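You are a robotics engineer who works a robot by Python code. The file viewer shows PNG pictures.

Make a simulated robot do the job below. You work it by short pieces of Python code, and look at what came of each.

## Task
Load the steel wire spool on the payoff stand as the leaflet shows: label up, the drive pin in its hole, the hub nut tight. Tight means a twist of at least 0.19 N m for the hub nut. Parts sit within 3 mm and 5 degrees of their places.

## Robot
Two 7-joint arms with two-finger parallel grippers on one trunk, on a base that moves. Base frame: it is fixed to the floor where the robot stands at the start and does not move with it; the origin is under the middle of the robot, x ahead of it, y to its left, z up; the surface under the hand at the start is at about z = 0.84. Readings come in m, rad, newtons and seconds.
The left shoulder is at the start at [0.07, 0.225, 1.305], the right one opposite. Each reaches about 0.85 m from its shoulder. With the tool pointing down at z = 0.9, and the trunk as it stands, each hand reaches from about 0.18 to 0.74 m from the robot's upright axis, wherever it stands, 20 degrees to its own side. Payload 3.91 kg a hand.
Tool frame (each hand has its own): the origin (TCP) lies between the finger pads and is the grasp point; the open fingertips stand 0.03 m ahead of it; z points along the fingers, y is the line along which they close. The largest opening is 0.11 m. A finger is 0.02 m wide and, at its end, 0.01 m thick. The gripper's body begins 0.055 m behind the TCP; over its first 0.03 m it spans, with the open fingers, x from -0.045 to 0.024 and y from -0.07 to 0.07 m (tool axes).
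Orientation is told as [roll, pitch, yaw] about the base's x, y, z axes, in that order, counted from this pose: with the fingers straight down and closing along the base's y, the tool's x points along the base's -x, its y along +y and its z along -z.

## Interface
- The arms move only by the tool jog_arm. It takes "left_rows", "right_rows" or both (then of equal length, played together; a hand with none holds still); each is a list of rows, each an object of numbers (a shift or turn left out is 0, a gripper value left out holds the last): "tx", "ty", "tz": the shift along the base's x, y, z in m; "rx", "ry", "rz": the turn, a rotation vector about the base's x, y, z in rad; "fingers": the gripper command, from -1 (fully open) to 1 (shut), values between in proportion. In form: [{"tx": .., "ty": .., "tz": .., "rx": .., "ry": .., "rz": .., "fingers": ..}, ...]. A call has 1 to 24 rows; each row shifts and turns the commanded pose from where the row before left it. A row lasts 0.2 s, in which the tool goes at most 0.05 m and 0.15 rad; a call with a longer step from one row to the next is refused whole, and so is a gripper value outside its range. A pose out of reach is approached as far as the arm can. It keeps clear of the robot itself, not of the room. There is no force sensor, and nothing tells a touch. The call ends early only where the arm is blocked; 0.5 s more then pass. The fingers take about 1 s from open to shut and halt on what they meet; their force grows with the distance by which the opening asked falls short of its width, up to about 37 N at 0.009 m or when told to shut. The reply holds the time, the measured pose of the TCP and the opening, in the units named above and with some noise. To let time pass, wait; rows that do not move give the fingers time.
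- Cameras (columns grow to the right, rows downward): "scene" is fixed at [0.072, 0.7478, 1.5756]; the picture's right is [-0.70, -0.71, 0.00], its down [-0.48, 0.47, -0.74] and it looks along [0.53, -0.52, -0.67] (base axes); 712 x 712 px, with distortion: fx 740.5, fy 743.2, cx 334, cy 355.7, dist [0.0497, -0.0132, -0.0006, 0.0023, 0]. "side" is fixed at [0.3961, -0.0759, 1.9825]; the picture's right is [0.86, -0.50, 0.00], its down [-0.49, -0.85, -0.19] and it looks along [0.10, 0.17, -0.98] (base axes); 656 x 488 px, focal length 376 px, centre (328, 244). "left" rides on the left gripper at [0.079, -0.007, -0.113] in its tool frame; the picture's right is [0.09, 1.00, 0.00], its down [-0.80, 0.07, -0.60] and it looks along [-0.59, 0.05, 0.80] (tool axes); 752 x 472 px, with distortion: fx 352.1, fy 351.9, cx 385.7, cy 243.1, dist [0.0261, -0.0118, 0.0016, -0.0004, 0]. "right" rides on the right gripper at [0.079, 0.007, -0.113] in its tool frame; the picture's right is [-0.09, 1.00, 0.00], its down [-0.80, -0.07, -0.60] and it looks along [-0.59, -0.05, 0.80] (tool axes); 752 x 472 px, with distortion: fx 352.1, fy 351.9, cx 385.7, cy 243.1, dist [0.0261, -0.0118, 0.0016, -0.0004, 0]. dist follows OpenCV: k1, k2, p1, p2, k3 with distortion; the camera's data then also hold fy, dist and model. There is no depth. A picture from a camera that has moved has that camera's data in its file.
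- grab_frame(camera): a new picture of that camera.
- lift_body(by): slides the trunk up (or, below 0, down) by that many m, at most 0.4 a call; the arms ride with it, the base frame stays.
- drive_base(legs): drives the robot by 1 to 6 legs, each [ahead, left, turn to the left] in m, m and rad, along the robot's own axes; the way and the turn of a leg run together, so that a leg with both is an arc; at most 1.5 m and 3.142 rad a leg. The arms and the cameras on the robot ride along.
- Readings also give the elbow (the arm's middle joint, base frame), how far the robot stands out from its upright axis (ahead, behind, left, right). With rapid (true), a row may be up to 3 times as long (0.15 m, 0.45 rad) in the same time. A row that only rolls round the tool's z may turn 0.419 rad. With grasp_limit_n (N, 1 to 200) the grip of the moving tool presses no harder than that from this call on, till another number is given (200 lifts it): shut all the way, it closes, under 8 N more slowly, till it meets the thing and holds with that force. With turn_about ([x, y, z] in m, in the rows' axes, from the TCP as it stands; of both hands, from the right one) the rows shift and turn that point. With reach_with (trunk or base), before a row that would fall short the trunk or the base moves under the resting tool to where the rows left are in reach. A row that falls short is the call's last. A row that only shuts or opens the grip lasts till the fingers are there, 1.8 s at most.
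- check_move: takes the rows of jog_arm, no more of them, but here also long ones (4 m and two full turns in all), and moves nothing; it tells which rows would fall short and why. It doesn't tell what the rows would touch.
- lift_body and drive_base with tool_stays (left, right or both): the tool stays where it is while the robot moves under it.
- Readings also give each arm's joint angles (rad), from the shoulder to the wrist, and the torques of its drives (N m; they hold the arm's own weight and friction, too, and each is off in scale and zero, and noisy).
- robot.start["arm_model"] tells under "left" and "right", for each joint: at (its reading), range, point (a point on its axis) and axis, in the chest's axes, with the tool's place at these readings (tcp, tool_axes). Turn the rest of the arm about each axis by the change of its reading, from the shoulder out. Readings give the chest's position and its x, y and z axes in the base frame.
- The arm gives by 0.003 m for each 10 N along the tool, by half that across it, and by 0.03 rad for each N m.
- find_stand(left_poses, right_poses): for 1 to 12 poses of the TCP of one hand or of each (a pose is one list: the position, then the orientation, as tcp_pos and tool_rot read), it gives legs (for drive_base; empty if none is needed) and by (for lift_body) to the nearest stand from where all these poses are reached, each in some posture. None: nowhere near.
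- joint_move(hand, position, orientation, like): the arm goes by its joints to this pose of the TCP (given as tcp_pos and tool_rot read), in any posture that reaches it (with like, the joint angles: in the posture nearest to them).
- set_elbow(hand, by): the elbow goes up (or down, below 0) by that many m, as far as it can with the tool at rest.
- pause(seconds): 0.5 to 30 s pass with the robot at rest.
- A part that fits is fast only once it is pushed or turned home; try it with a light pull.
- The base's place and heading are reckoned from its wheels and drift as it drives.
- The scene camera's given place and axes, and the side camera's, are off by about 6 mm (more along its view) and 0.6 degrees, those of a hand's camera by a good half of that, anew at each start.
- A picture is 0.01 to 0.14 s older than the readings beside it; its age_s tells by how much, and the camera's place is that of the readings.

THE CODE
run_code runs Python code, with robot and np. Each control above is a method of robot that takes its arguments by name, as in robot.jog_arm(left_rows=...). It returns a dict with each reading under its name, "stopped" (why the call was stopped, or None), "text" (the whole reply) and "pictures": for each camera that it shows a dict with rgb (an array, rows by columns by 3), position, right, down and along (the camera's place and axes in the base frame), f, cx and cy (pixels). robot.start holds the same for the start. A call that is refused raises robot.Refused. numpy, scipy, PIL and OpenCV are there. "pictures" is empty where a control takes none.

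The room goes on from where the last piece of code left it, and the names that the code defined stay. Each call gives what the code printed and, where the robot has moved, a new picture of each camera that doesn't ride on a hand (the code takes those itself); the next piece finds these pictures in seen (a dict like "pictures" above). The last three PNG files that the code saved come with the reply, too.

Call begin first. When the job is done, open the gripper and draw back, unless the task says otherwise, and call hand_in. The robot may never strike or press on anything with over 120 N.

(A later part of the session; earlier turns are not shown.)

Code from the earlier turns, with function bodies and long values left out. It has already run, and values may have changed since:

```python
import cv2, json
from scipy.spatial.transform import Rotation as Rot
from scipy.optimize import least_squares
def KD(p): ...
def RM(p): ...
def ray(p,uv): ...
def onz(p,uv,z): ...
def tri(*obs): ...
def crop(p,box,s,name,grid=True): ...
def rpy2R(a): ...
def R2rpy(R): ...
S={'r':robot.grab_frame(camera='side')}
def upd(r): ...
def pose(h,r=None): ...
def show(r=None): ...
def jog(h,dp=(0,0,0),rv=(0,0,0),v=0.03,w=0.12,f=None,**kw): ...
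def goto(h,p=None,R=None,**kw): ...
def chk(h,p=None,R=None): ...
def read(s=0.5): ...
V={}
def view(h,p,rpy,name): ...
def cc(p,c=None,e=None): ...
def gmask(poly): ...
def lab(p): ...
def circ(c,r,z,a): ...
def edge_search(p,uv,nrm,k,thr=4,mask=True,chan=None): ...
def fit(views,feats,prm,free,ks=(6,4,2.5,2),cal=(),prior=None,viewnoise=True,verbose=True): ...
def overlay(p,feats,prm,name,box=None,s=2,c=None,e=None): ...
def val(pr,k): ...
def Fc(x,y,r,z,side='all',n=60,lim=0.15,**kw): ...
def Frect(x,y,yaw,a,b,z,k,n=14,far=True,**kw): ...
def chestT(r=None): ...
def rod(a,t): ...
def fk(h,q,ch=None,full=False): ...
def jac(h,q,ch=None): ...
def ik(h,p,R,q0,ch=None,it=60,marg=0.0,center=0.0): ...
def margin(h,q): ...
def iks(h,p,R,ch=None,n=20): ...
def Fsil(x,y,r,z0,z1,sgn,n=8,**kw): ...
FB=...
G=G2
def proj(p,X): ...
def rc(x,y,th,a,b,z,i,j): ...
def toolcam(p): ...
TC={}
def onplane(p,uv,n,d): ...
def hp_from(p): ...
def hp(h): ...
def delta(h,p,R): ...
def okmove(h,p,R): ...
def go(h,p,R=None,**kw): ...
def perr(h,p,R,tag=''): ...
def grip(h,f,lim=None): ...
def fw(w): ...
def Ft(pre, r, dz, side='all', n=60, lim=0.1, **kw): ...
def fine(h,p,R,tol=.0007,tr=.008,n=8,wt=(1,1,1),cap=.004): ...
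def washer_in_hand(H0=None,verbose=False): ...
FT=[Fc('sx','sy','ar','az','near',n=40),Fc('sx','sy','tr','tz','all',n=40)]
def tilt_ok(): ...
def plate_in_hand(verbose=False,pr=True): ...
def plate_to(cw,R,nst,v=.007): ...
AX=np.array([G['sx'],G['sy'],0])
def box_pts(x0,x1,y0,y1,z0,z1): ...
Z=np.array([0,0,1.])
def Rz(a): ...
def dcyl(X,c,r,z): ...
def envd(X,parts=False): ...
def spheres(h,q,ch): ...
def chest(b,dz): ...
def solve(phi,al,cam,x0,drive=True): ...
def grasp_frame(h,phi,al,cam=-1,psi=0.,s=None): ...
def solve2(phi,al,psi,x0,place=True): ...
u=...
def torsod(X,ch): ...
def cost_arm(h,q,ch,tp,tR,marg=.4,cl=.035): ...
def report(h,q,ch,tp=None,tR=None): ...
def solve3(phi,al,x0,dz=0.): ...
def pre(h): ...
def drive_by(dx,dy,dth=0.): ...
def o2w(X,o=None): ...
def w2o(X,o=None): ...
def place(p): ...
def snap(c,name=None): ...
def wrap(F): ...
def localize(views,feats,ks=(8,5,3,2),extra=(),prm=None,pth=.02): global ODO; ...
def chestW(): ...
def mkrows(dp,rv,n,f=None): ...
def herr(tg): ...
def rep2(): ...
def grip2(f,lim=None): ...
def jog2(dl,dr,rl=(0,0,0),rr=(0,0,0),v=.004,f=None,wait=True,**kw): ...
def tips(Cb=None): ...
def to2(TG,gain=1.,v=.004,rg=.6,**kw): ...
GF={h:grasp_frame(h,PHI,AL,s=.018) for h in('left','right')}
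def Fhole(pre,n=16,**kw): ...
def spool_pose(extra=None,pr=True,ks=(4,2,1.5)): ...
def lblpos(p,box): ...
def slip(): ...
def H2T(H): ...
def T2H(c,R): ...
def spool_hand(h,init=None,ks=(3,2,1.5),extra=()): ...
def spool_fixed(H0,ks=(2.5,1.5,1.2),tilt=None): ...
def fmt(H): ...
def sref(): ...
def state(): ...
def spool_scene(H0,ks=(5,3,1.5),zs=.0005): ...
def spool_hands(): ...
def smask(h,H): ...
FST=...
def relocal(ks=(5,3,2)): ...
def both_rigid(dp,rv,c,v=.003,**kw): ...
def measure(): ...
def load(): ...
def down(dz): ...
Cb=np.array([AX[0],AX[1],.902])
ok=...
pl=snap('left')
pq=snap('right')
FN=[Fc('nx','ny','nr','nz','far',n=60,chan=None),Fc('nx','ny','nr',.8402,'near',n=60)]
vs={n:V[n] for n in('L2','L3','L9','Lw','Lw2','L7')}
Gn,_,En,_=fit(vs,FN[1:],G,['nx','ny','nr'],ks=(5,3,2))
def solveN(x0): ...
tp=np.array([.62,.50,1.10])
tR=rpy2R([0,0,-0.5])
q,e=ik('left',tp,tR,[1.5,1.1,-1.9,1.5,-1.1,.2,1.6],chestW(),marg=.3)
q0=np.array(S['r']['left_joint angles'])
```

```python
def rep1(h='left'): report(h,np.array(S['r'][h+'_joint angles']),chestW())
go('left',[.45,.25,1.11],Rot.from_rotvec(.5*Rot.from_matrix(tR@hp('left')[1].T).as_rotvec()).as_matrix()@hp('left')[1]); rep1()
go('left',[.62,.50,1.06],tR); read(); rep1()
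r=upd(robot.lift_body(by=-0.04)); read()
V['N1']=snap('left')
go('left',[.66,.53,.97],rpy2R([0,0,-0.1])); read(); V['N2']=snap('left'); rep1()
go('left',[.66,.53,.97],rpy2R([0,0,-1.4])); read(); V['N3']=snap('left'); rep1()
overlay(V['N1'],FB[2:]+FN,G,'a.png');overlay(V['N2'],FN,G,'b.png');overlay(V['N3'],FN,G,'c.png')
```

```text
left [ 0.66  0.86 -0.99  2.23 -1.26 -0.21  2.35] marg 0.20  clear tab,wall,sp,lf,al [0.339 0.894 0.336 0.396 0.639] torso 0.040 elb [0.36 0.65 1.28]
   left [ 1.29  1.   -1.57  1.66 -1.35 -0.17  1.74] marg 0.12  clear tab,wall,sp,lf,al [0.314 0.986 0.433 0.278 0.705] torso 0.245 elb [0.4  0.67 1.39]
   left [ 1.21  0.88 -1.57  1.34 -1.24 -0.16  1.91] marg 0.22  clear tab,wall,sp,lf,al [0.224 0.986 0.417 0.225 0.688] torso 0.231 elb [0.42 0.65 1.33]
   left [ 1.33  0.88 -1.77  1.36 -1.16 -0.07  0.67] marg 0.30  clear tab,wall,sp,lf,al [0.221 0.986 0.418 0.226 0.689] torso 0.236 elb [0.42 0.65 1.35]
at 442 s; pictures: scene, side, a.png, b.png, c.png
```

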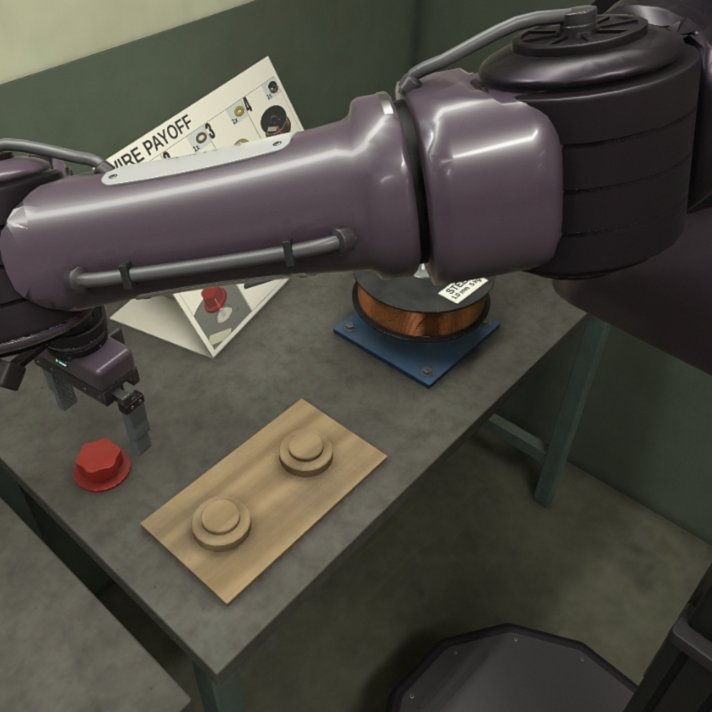

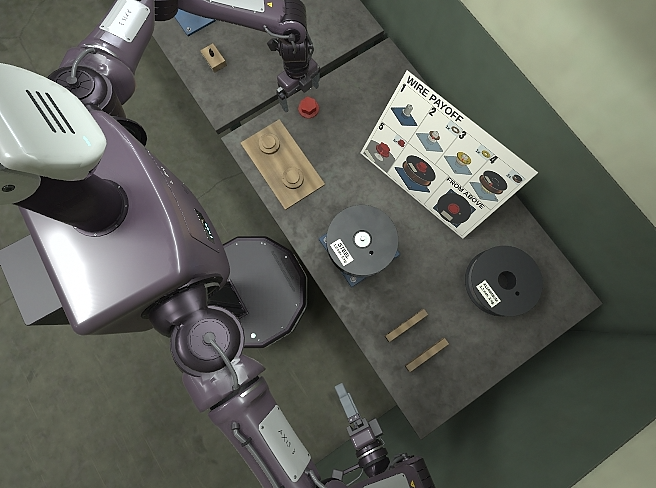

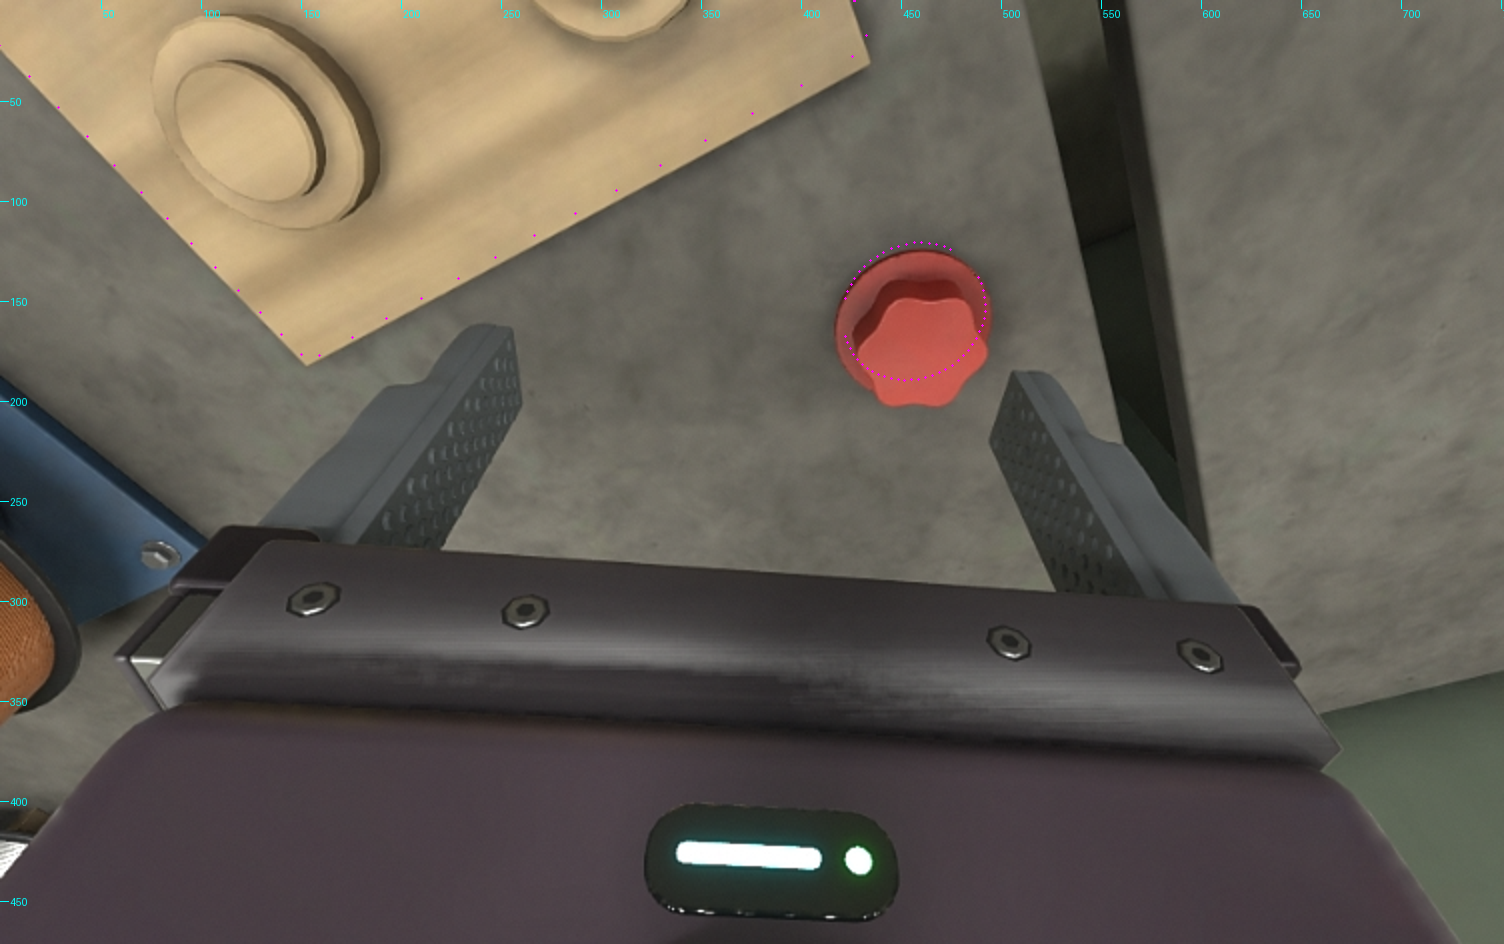

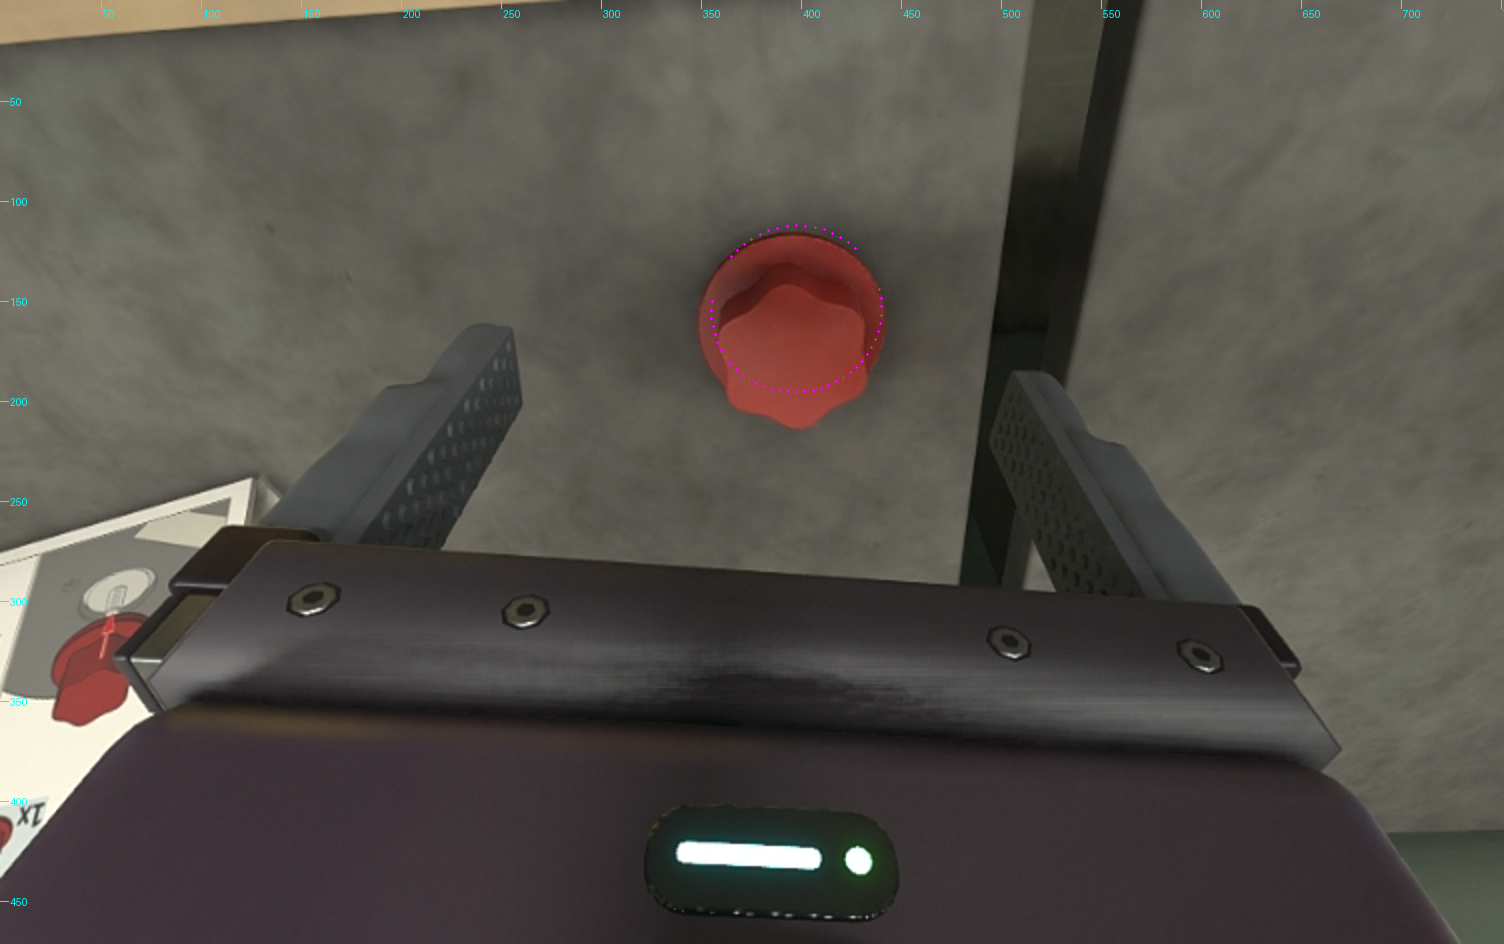

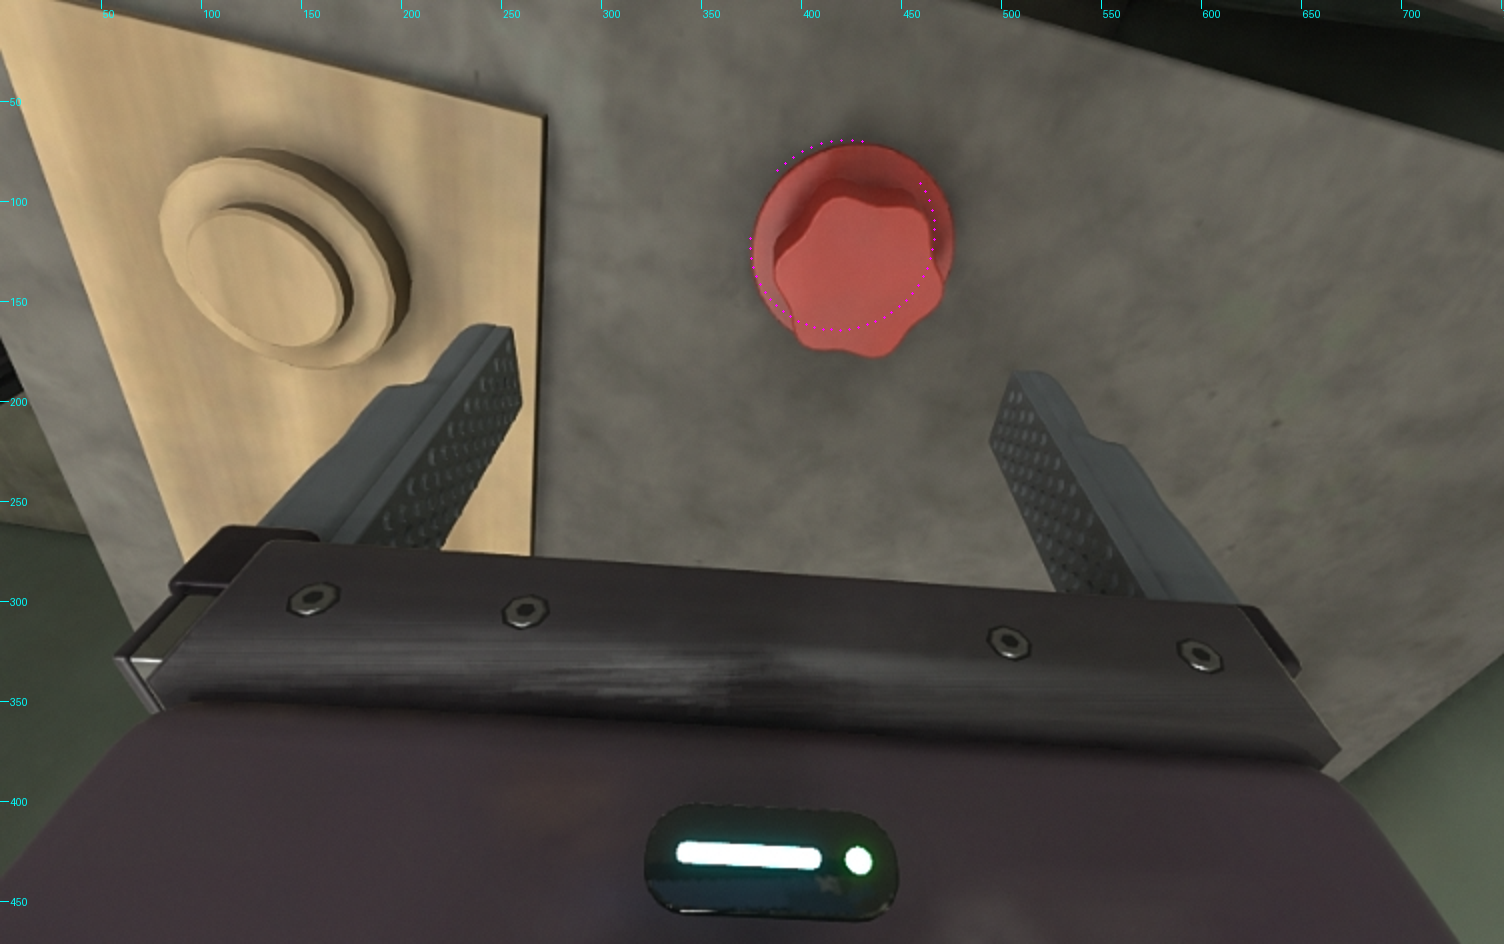

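```python
FBo=[Frect('bx','by','bth','ba','bb','bz',k,n=30,far=False) for k in range(4)]
H,E=localize({n:V[n] for n in('N1','N2','N3')},FBo,ks=(8,5,3,2))
def Flobe(pre,z,side='all',n=90,**kw):
    def X(pr,a):
        r=pr['lr']+pr['la']*np.cos(6*(a-pr[pre+'h']))
        Rm=rod(np.array([1.,0,0]),pr.get(pre+'a',0))@rod(np.array([0,1.,0]),pr.get(pre+'b',0))
        return np.c_[r*np.cos(a),r*np.sin(a),np.zeros_like(a)+val(pr,z)]@Rm.T+[pr[pre+'x'],pr[pre+'y'],pr[pre+'z']]
    def t(pr,cp):
        a=np.linspace(0,2*np.pi,n,endpoint=False); d=cp-X(pr,a); d/=np.linalg.norm(d,axis=1)[:,None]; f=d[:,0]*np.cos(a)+d[:,1]*np.sin(a)
        return a if side=='all' else a[f<-.15] if side=='far' else a[f>.15]
    return dict(t=t,X=X,**kw)
q=cc(V['N2']); top=onz(q,[(399,214),(433,190),(430,157),(393,141),(360,166),(365,200)],.872); print(top,top.mean(0)); c=top.mean(0)
print(np.arctan2(*(top-c)[:,1::-1].T)%(np.pi/3),np.linalg.norm(top-c,axis=1))
NH=dict(Nx=c[0],Ny=c[1],Nz=.8402,Nh=float(np.mean((np.arctan2(*(top-c)[:,1::-1].T)+.5)%(np.pi/3))-.5),Na=0,Nb=0,lr=.0245,la=.002,lh=.032,nr=.034,nt=.004)
FNt=[Flobe('N','lh',thr=4),Ft('N','nr',0,'near',lim=.15),Flobe('N','nt','near',thr=4),Ft('N','nr','nt','near',lim=.15)]
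NH,_,E,_=fit({n:V[n] for n in('N1','N2','N3','L2','L3','Lw')},FNt[:3],NH,['Nx','Ny','Nh','lr','la','lh','nr','nt'],ks=(5,3,2,1.5))
overlay(V['N2'],FNt,NH,'a.png',(335,105,455,225),8,e=E['N2']);overlay(V['Lw'],FNt,NH,'b.png',(375,185,475,265),10,e=E['Lw'])
```

```text
ox=0.0003(0.6) oy=-0.0003(0.3) oth=-0.0015(1.0)
med abs px 0.09613276608755451 n 138
[[0.71   0.5437 0.872 ]
 [0.6911 0.5664 0.872 ]
 [0.6676 0.5628 0.872 ]
 [0.657  0.5391 0.872 ]
 [0.6735 0.5179 0.872 ]
 [0.6985 0.5201 0.872 ]] [0.683  0.5417 0.872 ]
[0.0761 0.2051 0.1054 0.0976 0.1435 0.1016] [0.0271 0.0261 0.0261 0.0261 0.0256 0.0266]
Nx=0.6850(0.3) Ny=0.5408(0.2) Nh=0.1225(4.6) lr=0.0247(0.1) la=0.0018(0.0) lh=0.0286(0.3) nr=0.0329(0.2) nt=-0.0026(0.4)
med abs px 0.2193050572540902 n 735
at 442 s; pictures: a.png, b.png
```

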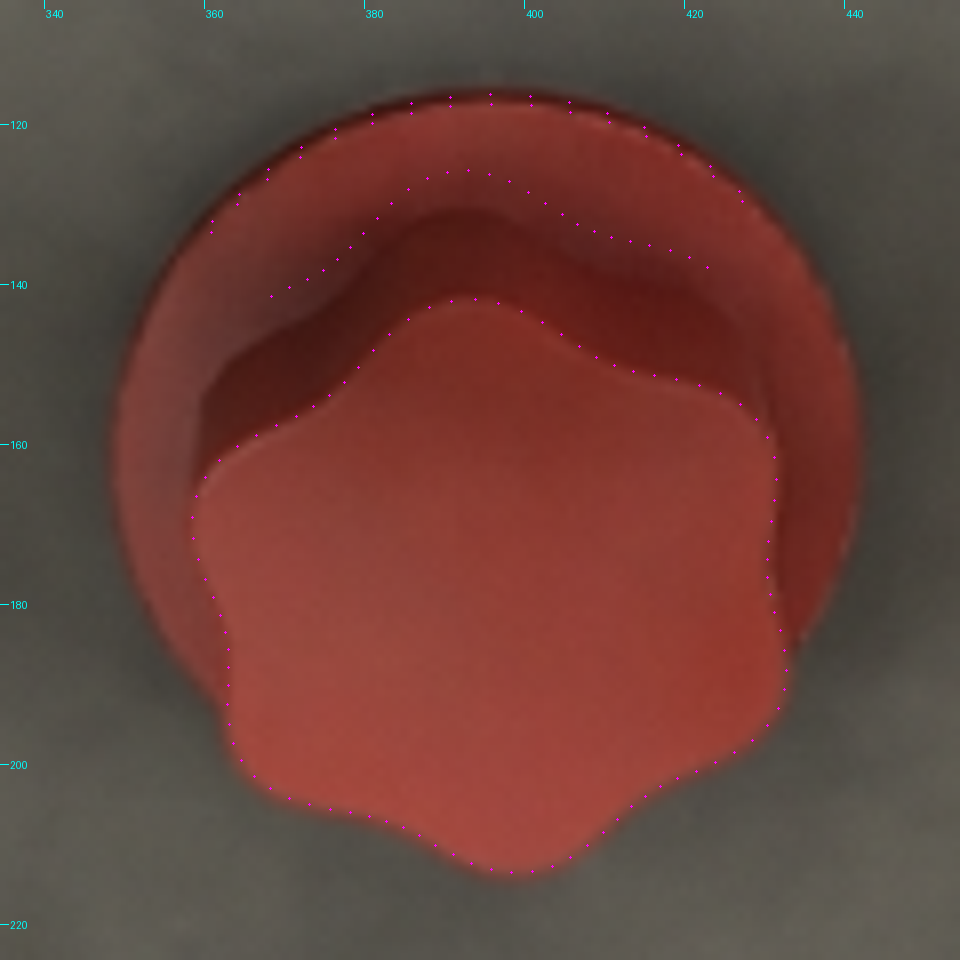

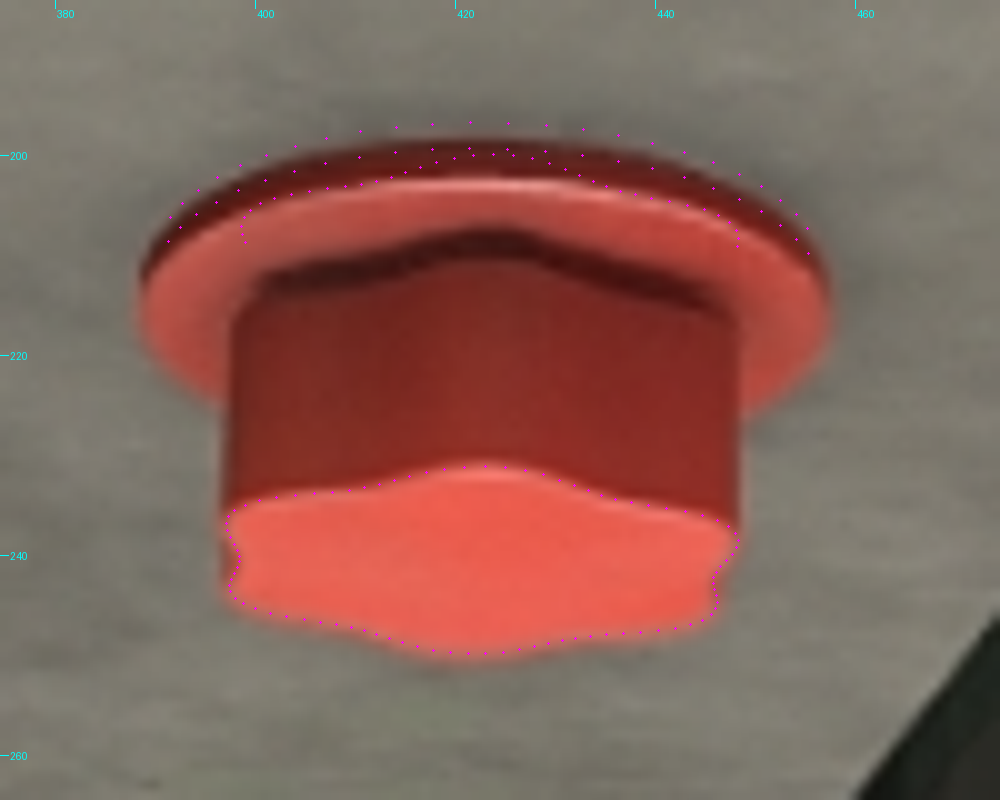

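```python
NH['nt']=.0045
Rn=rpy2R([0,0,NH['Nh']-np.pi/3]); NP=np.array([NH['Nx'],NH['Ny'],.8790])
go('left',NP+[0,0,.04],Rn,v=.02); grip('left',fw(.07))
go('left',NP+[0,0,.003],Rn,v=.008); read(); fine('left',NP,Rn,wt=(1,1,.4),tol=.0006)
def fmask(w):
    T=TC['left']; m=np.zeros((472,752),np.uint8)
    for sg in(-1,1):
        B=box_pts(-.0105,.0105,sg*(w/2+.0003),sg*(w/2+.017),-.06,.031); uv=proj(T,B); cv2.fillConvexPoly(m,cv2.convexHull(uv.astype(np.float32)).astype(np.int32),1)
    cv2.fillPoly(m,[np.array([(0,262),(752,305),(752,472),(0,472)])],1)
    return cv2.dilate(m,np.ones((3,3),np.uint8))>0
def nut_fit(H0,free=('Nx','Ny','Nz','Nh','Na','Nb'),ks=(3,2,1.5),prior=None):
    p=snap('left'); p['mask']=fmask(S['r']['left_width'])
    F=[Flobe('N','lh',thr=4,n=120),Ft('N','nr','nt','near',lim=.15,n=90),Flobe('N','nt','near',thr=4)]
    H,_,_,_=fit({'a':p},F,H0,list(free),ks=ks,viewnoise=False,verbose=False,prior=prior); S['FN']=F
    c=np.array([H['Nx'],H['Ny'],H['Nz']]); yaw=R2rpy(p['R'])[2]
    print('nut bottom',c,'tilt %.3f %.3f'%(H['Na'],H['Nb']),'in tool',np.round(p['R'].T@(c-p['tcp'])*1000,2),'rel yaw %.3f'%((H['Nh']-yaw+np.pi/6)%(np.pi/3)-np.pi/6),'w',S['r']['left_width'])
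    return p,H
p,H=nut_fit(NH); p,H=nut_fit(NH,free=('Nx','Ny','Nh'))
grip('left',1,25)
p,H=nut_fit(NH,free=('Nx','Ny','Nh')); NT=p['R'].T@(np.array([H['Nx'],H['Ny'],H['Nz']])-p['tcp'])
jog('left',(0,0,.015),v=.005); read()
def nut_now(**kw):
    pp,RR=hp('left'); c=pp+RR@NT; n=-RR[:,2]
    return nut_fit(dict(NH,Nx=c[0],Ny=c[1],Nz=c[2],Nh=R2rpy(RR)[2],Na=-n[1],Nb=n[0]),**kw)
p,H=nut_now()
overlay(p,S['FN'],H,'a.png',(280,90,490,290),6)
```

```text
left width 0.0699 None
fine left 8 [ 1.65  0.02 -0.08] [-2.1 -1.9 -0.5]
nut bottom [0.6849 0.5417 0.8411] tilt 0.005 -0.002 in tool [ 1.8  -0.92 37.8 ] rel yaw 0.006 w 0.0699
nut bottom [0.6851 0.5411 0.8402] tilt 0.000 0.000 in tool [ 1.25 -1.05 38.72] rel yaw 0.011 w 0.0699
left width 0.0514 None
nut bottom [0.6852 0.542  0.8402] tilt 0.000 0.000 in tool [ 1.55 -0.04 37.54] rel yaw 0.002 w 0.0514
nut bottom [0.6837 0.5433 0.8572] tilt 0.028 0.006 in tool [ 2.84  0.21 36.48] rel yaw 0.006 w 0.0514
at 459 s; pictures: scene, side, a.png
```

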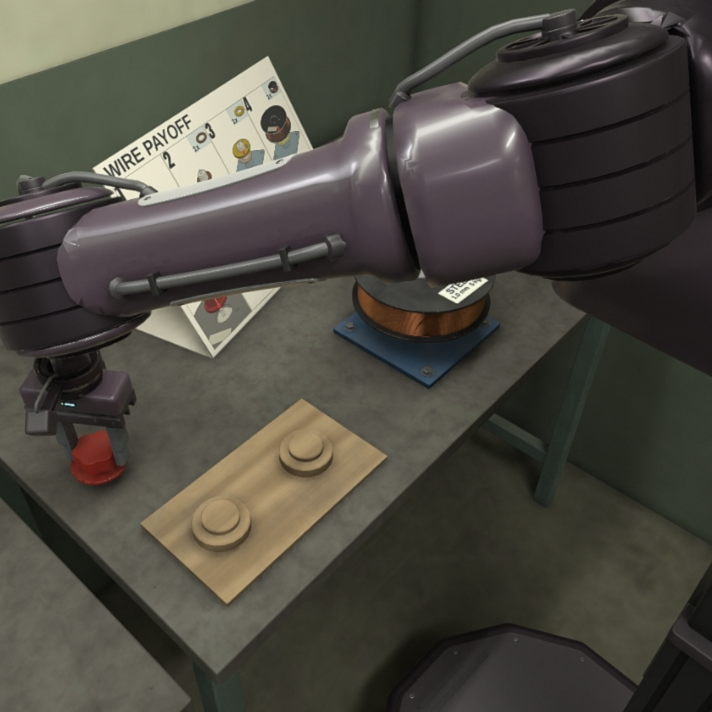

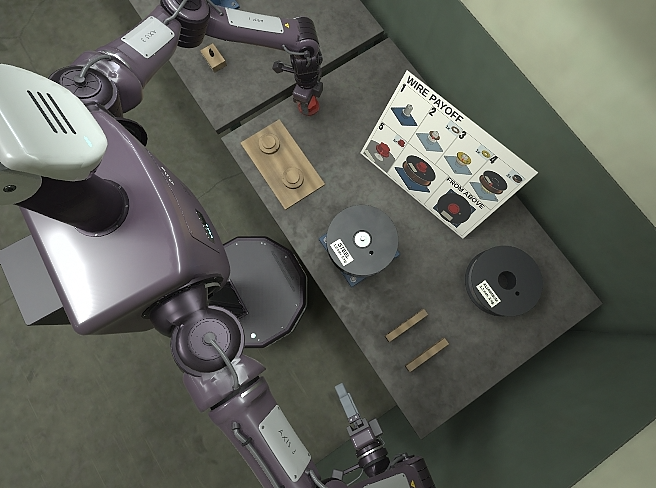

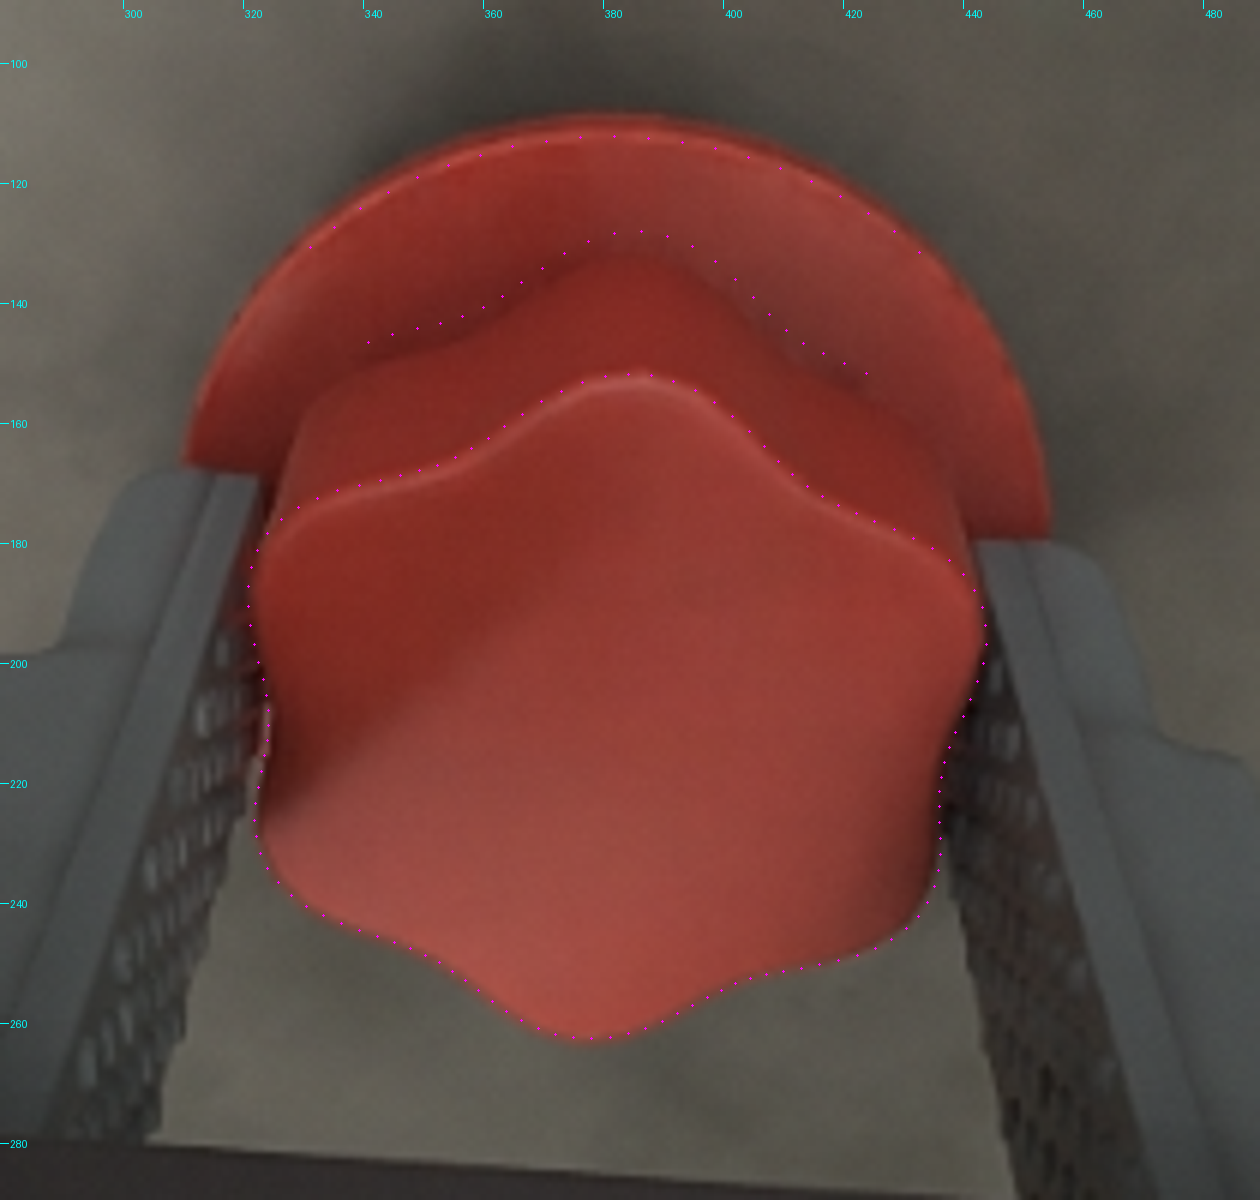

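```python
import inspect
read(); show()
p0,R0=hp('left'); print(p0,R2rpy(R0))
go('left',[p0[0],p0[1],0.96],None,v=.015); read(); print(S['r']['left_width'])
go('left',[p0[0],p0[1],1.06],None,v=.02); read(); print(S['r']['left_width'])
p,H=nut_now(free=('Nx','Ny','Nz','Nh'))
overlay(p,S['FN'],H,'a.png',s=1.5)
rep1()
```

```text
left [0.6845 0.5393 0.893 ] [ 0.     0.002 -0.925] w 0.0514 q [1.173, 0.682, -1.735, 0.983, -1.052, -0.033, 0.965] tau [18.56, 2.63, 6.33, -0.02, 0.06, 0.01, -0.1] elb [0.4411, 0.6081, 1.3019]
right [ 0.3348 -0.2681  1.0365] [ 1.168 -0.001 -0.074] w 0.1101 q [1.199, 1.529, -2.211, 1.173, -1.436, 1.442, 0.684] tau [3.57, 5.9, 2.16, -1.35, -0.83, 0.58, 0.08] elb [0.2396, -0.315, 1.3763]
t 459.9 stopped None base [0.1483, 0.2078, 0.001] chest [0.1503, 0.2064, 1.3998]
[0.6851 0.5408 0.8936] [0.0012 0.0025 0.    ]
0.0514
0.0514
nut bottom [0.6842 0.5423 1.0233] tilt 0.001 0.001 in tool [ 1.6  -0.15 37.47] rel yaw 0.125 w 0.0514
   left [ 1.52  0.88 -1.75  1.36 -1.35  0.01  1.13] marg 0.12  clear tab,wall,sp,lf,al [0.314 0.983 0.474 0.248 0.723] torso 0.237 elb [0.42 0.65 1.39]
at 464 s; pictures: scene, side, a.png
```

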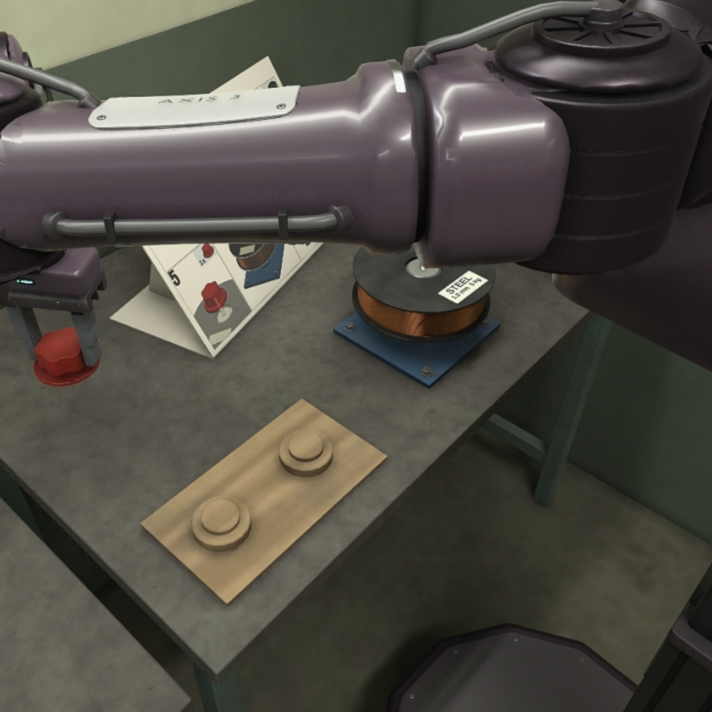

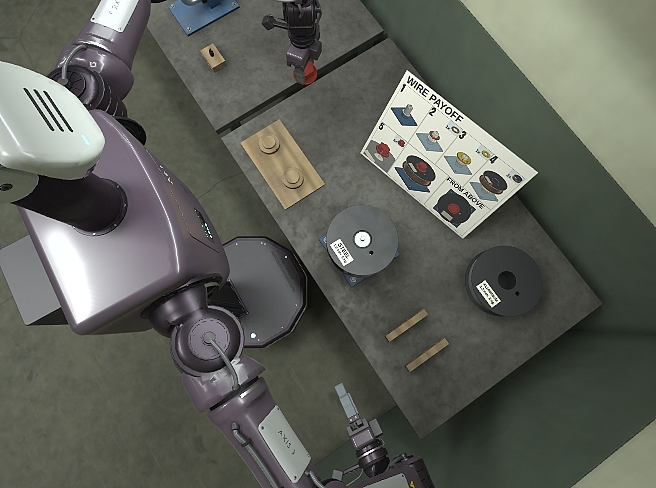

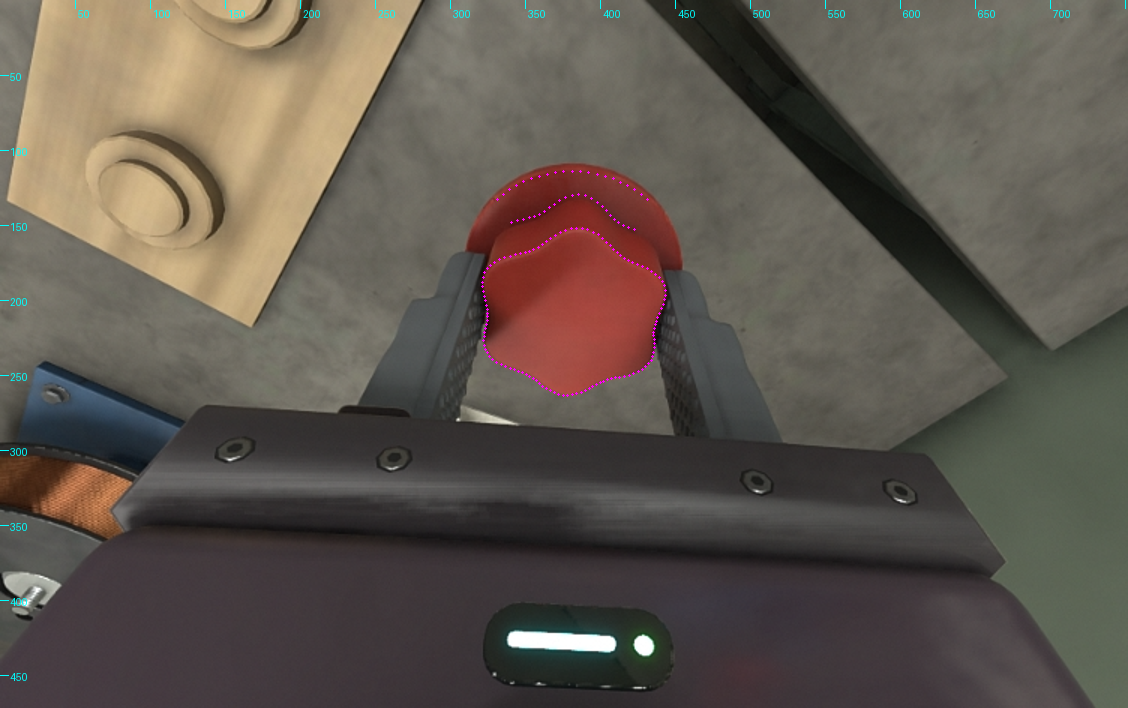

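```python
names=set()
for k,v in list(globals().items()):
    if inspect.isfunction(v):
        def walk(c):
            s=set(c.co_names)
            for x in c.co_consts:
                if inspect.iscode(x): s|=walk(x)
            return s
        names|={n for n in walk(v.__code__) if n in globals() and not inspect.isfunction(globals()[n]) and not inspect.ismodule(globals()[n])}
print(sorted(names))
R0=np.diag([-1.,1,-1])
pa,Ra=hp('left'); print(pa,R2rpy(Ra)); show()
```

```text
['AMn', 'AX', 'BX', 'C0', 'C1', 'CAL', 'F1', 'FSPt', 'FST', 'G', 'GF', 'IH', 'LF', 'MASK', 'MK', 'NH', 'NOM', 'NT', 'ODO', 'PINW', 'PIV', 'PW', 'R0', 'REF', 'Rot', 'S', 'T', 'TC', 'TH', 'V', 'Z', 'lH', 'lL', 'lu', 'lv', 'rng', 'robot', 'x', 'yt0']
[0.6853 0.5411 1.0608] [-0.0002  0.0011 -0.927 ]
left [0.6823 0.5415 1.06  ] [ 0.002  0.002 -0.924] w 0.0514 q [1.518, 0.881, -1.749, 1.356, -1.349, 0.012, 1.129] tau [17.4, 0.66, 8.31, -0.15, 0.06, 0.03, -0.11] elb [0.4232, 0.6539, 1.3883]
right [ 0.3347 -0.268   1.0365] [ 1.168 -0.001 -0.074] w 0.1101 q [1.182, 1.527, -2.203, 1.175, -1.391, 1.443, 0.723] tau [3.67, 6.26, 1.81, -1.48, -0.8, 0.61, 0.13] elb [0.24, -0.3169, 1.3803]
t 464.0 stopped None base [0.1483, 0.2078, 0.001] chest [0.1508, 0.2064, 1.4027]
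at 464 s; pictures: none, as the robot has not moved
```

```python
Rn=rpy2R([0,0,-0.927])
for tgt in ([0.66,0.42,1.06],[0.635,0.30,1.055],[0.615,0.18,1.05]):
    go('left',tgt,Rn,v=.02); read(); print(tgt,S['r']['left_width']); rep1()
    assert S['r']['left_width']>.05
p,H=nut_now(free=('Nx','Ny','Nz','Nh'))
overlay(p,S['FN'],H,'a.png',s=1.5)
```

```text
[0.66, 0.42, 1.06] 0.0514
   left [ 1.63  0.7  -1.91  1.57 -1.27  0.04  1.52] marg 0.20  clear tab,wall,sp,lf,al [0.314 0.957 0.375 0.218 0.623] torso 0.214 elb [0.46 0.61 1.41]
[0.635, 0.3, 1.055] 0.0514
   left [ 1.63  0.44 -1.91  1.61 -1.25  0.04  1.82] marg 0.21  clear tab,wall,sp,lf,al [0.31  0.838 0.283 0.241 0.534] torso 0.185 elb [0.5  0.54 1.41]
[0.615, 0.18, 1.05] 0.0514
   left [ 1.6   0.08 -1.91  1.42 -1.24  0.08  1.99] marg 0.23  clear tab,wall,sp,lf,al [0.302 0.716 0.202 0.281 0.444] torso 0.149 elb [0.52 0.43 1.41]
nut bottom [0.6144 0.1799 1.0116] tilt -0.002 -0.003 in tool [ 1.81 -0.04 37.36] rel yaw 0.002 w 0.0514
at 471 s; pictures: scene, side, a.png
```

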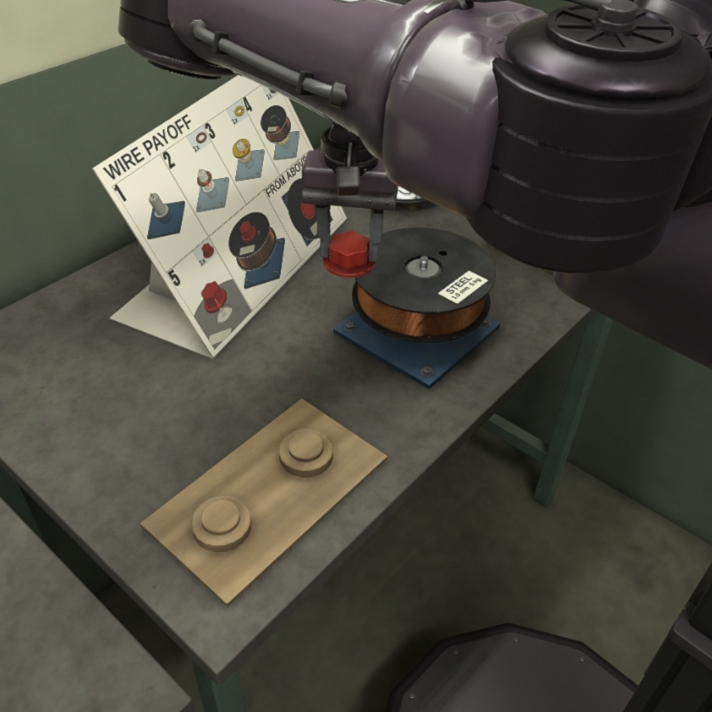

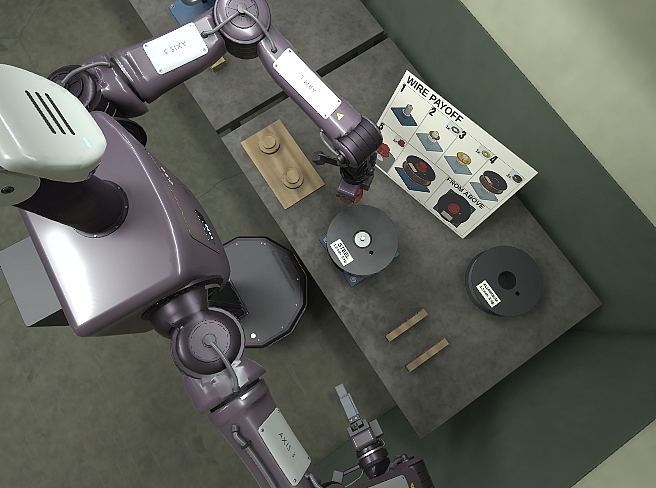

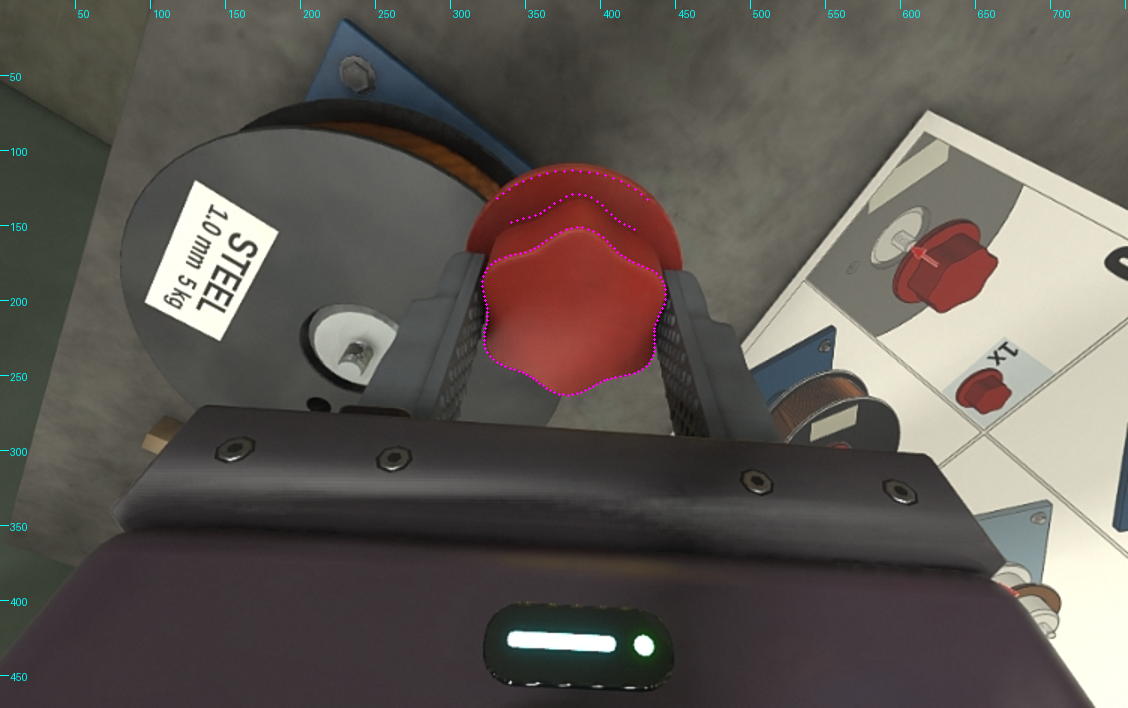

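```python
AX3=np.r_[AX[:2],0]
tgt=AX3-0.052*Rn[:,0]+[0,0,1.045]
go('left',[0.615,0.10,1.05],Rn,v=.02); read(); print(S['r']['left_width'])
go('left',tgt,Rn,v=.02); read(); print(S['r']['left_width']); rep1()
pv1=snap('left'); pv1['mask']=fmask(S['r']['left_width'])
overlay(pv1,[FT,FST],G,'a.png',s=1.5)
u=proj(cc(pv1),np.array([[AX[0],AX[1],.964]]))[0].astype(int); print(u)
overlay(pv1,[FT,FST],G,'b.png',box=(u[0]-70,u[1]-60,u[0]+70,u[1]+60),s=7)
crop(pv1,(u[0]-40,u[1]-40,u[0]+40,u[1]+40),10,'c.png')
print({k:round(v,4) for k,v in G.items()})
```

```text
0.0514
left hand would fall short: row 7, 8, 9, 10, 11, 12 (row 7: the arm would meet the robot's body; short by 0.003 m and 0.0 rad; no clear posture reaches the last pose from here; it does with the base 0.0 m ahead and -0.1 to the left; it does with the tool turned by [-0.209, -0.157, 0.0] rad about the base axes; with reach_with the robot looks for a place from which the rows are in reach)
Traceback (most recent call last):
  File "code79", line 4, in <module>
    go('left',tgt,Rn,v=.02); read(); print(S['r']['left_width']); rep1()
    ~~^^^^^^^^^^^^^^^^^^^^^
  File "code19", line 30, in go
    assert okmove(h,p,R); r=goto(h,p,R,**kw); assert not r['stopped'],r['stopped']; return r
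           ~~~~~~^^^^^^^
AssertionError
at 474 s; pictures: scene, side
```

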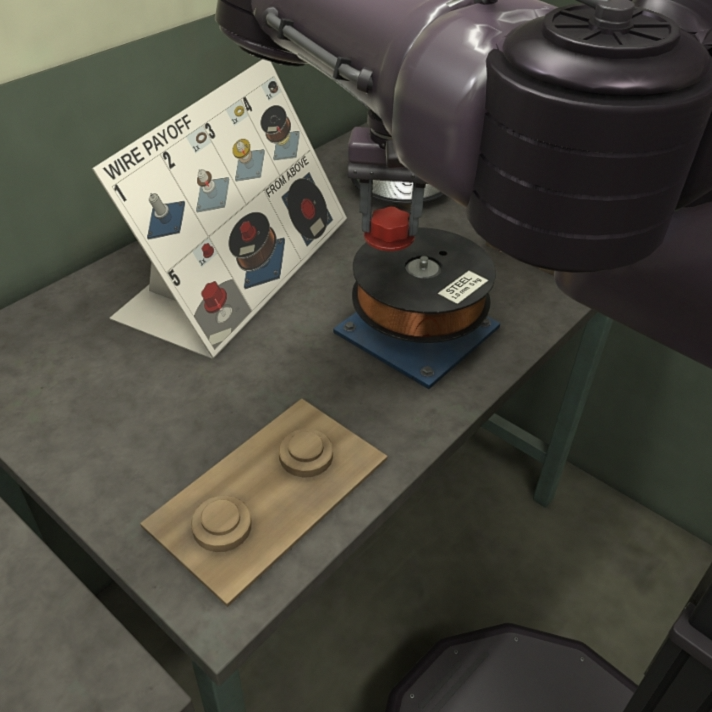

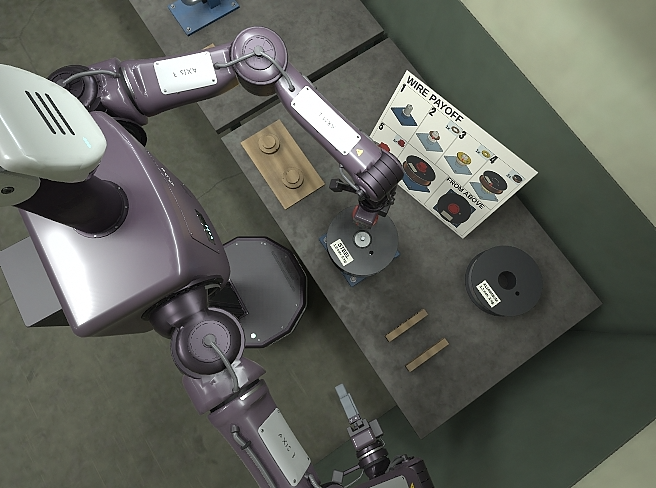

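```python
read(); show(); rep2()
print(S['r']['text'])
```

```text
left [0.6142 0.1008 1.0528] [ 0.002 -0.002 -0.923] w 0.0514 q [1.573, -0.173, -1.888, 1.145, -1.274, 0.129, 1.986] tau [18.08, 0.09, 7.41, -1.3, 0.01, 0.02, -0.1] elb [0.5059, 0.3599, 1.3948]
right [ 0.3347 -0.2707  1.0366] [ 1.166 -0.004 -0.07 ] w 0.1101 q [1.199, 1.539, -2.208, 1.189, -1.386, 1.431, 0.737] tau [3.4, 5.92, 2.41, -1.27, -0.81, 0.64, 0.15] elb [0.2353, -0.3168, 1.3808]
t 474.0 stopped None base [0.1483, 0.2078, 0.001] chest [0.1506, 0.204, 1.4034]
   left [ 1.57 -0.17 -1.89  1.14 -1.27  0.13  1.99] marg 0.19  clear tab,wall,sp,lf,al [0.307 0.638 0.182 0.303 0.396] torso 0.131 elb [0.51 0.36 1.4 ]
   right [ 1.2   1.54 -2.21  1.19 -1.39  1.43  0.74] marg 0.08  clear tab,wall,sp,lf,al [0.236 0.114 0.455 0.629 0.45 ] torso 0.301 elb [ 0.23 -0.32  1.38]
t: 474.0
left_tcp_pos: [0.6142, 0.1008, 1.0528]
left_tool_rot: [0.002, -0.002, -0.923]
left_width: 0.0514
left_joint angles: [1.573, -0.173, -1.888, 1.145, -1.274, 0.129, 1.986]
left_joint torques: [18.08, 0.09, 7.41, -1.3, 0.01, 0.02, -0.1]
left_elbow: [0.5059, 0.3599, 1.3948]
right_tcp_pos: [0.3347, -0.2707, 1.0366]
right_tool_rot: [1.166, -0.004, -0.07]
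right_width: 0.1101
right_joint angles: [1.199, 1.539, -2.208, 1.189, -1.386, 1.431, 0.737]
right_joint torques: [3.4, 5.92, 2.41, -1.27, -0.81, 0.64, 0.15]
right_elbow: [0.2353, -0.3168, 1.3808]
trunk travel left (down, up): [-0.894, 0.046]
robot x, y, heading: [0.1483, 0.2078, 0.001]
stands out: [0.528, 0.265, 0.284, 0.707]
chest position: [0.1506, 0.204, 1.4034]
chest axes: [[1.0, -0.0021, -0.0033], [0.0021, 1.0, 0.0031], [0.0033, -0.0031, 1.0]]
at 474 s; pictures: scene, side
```

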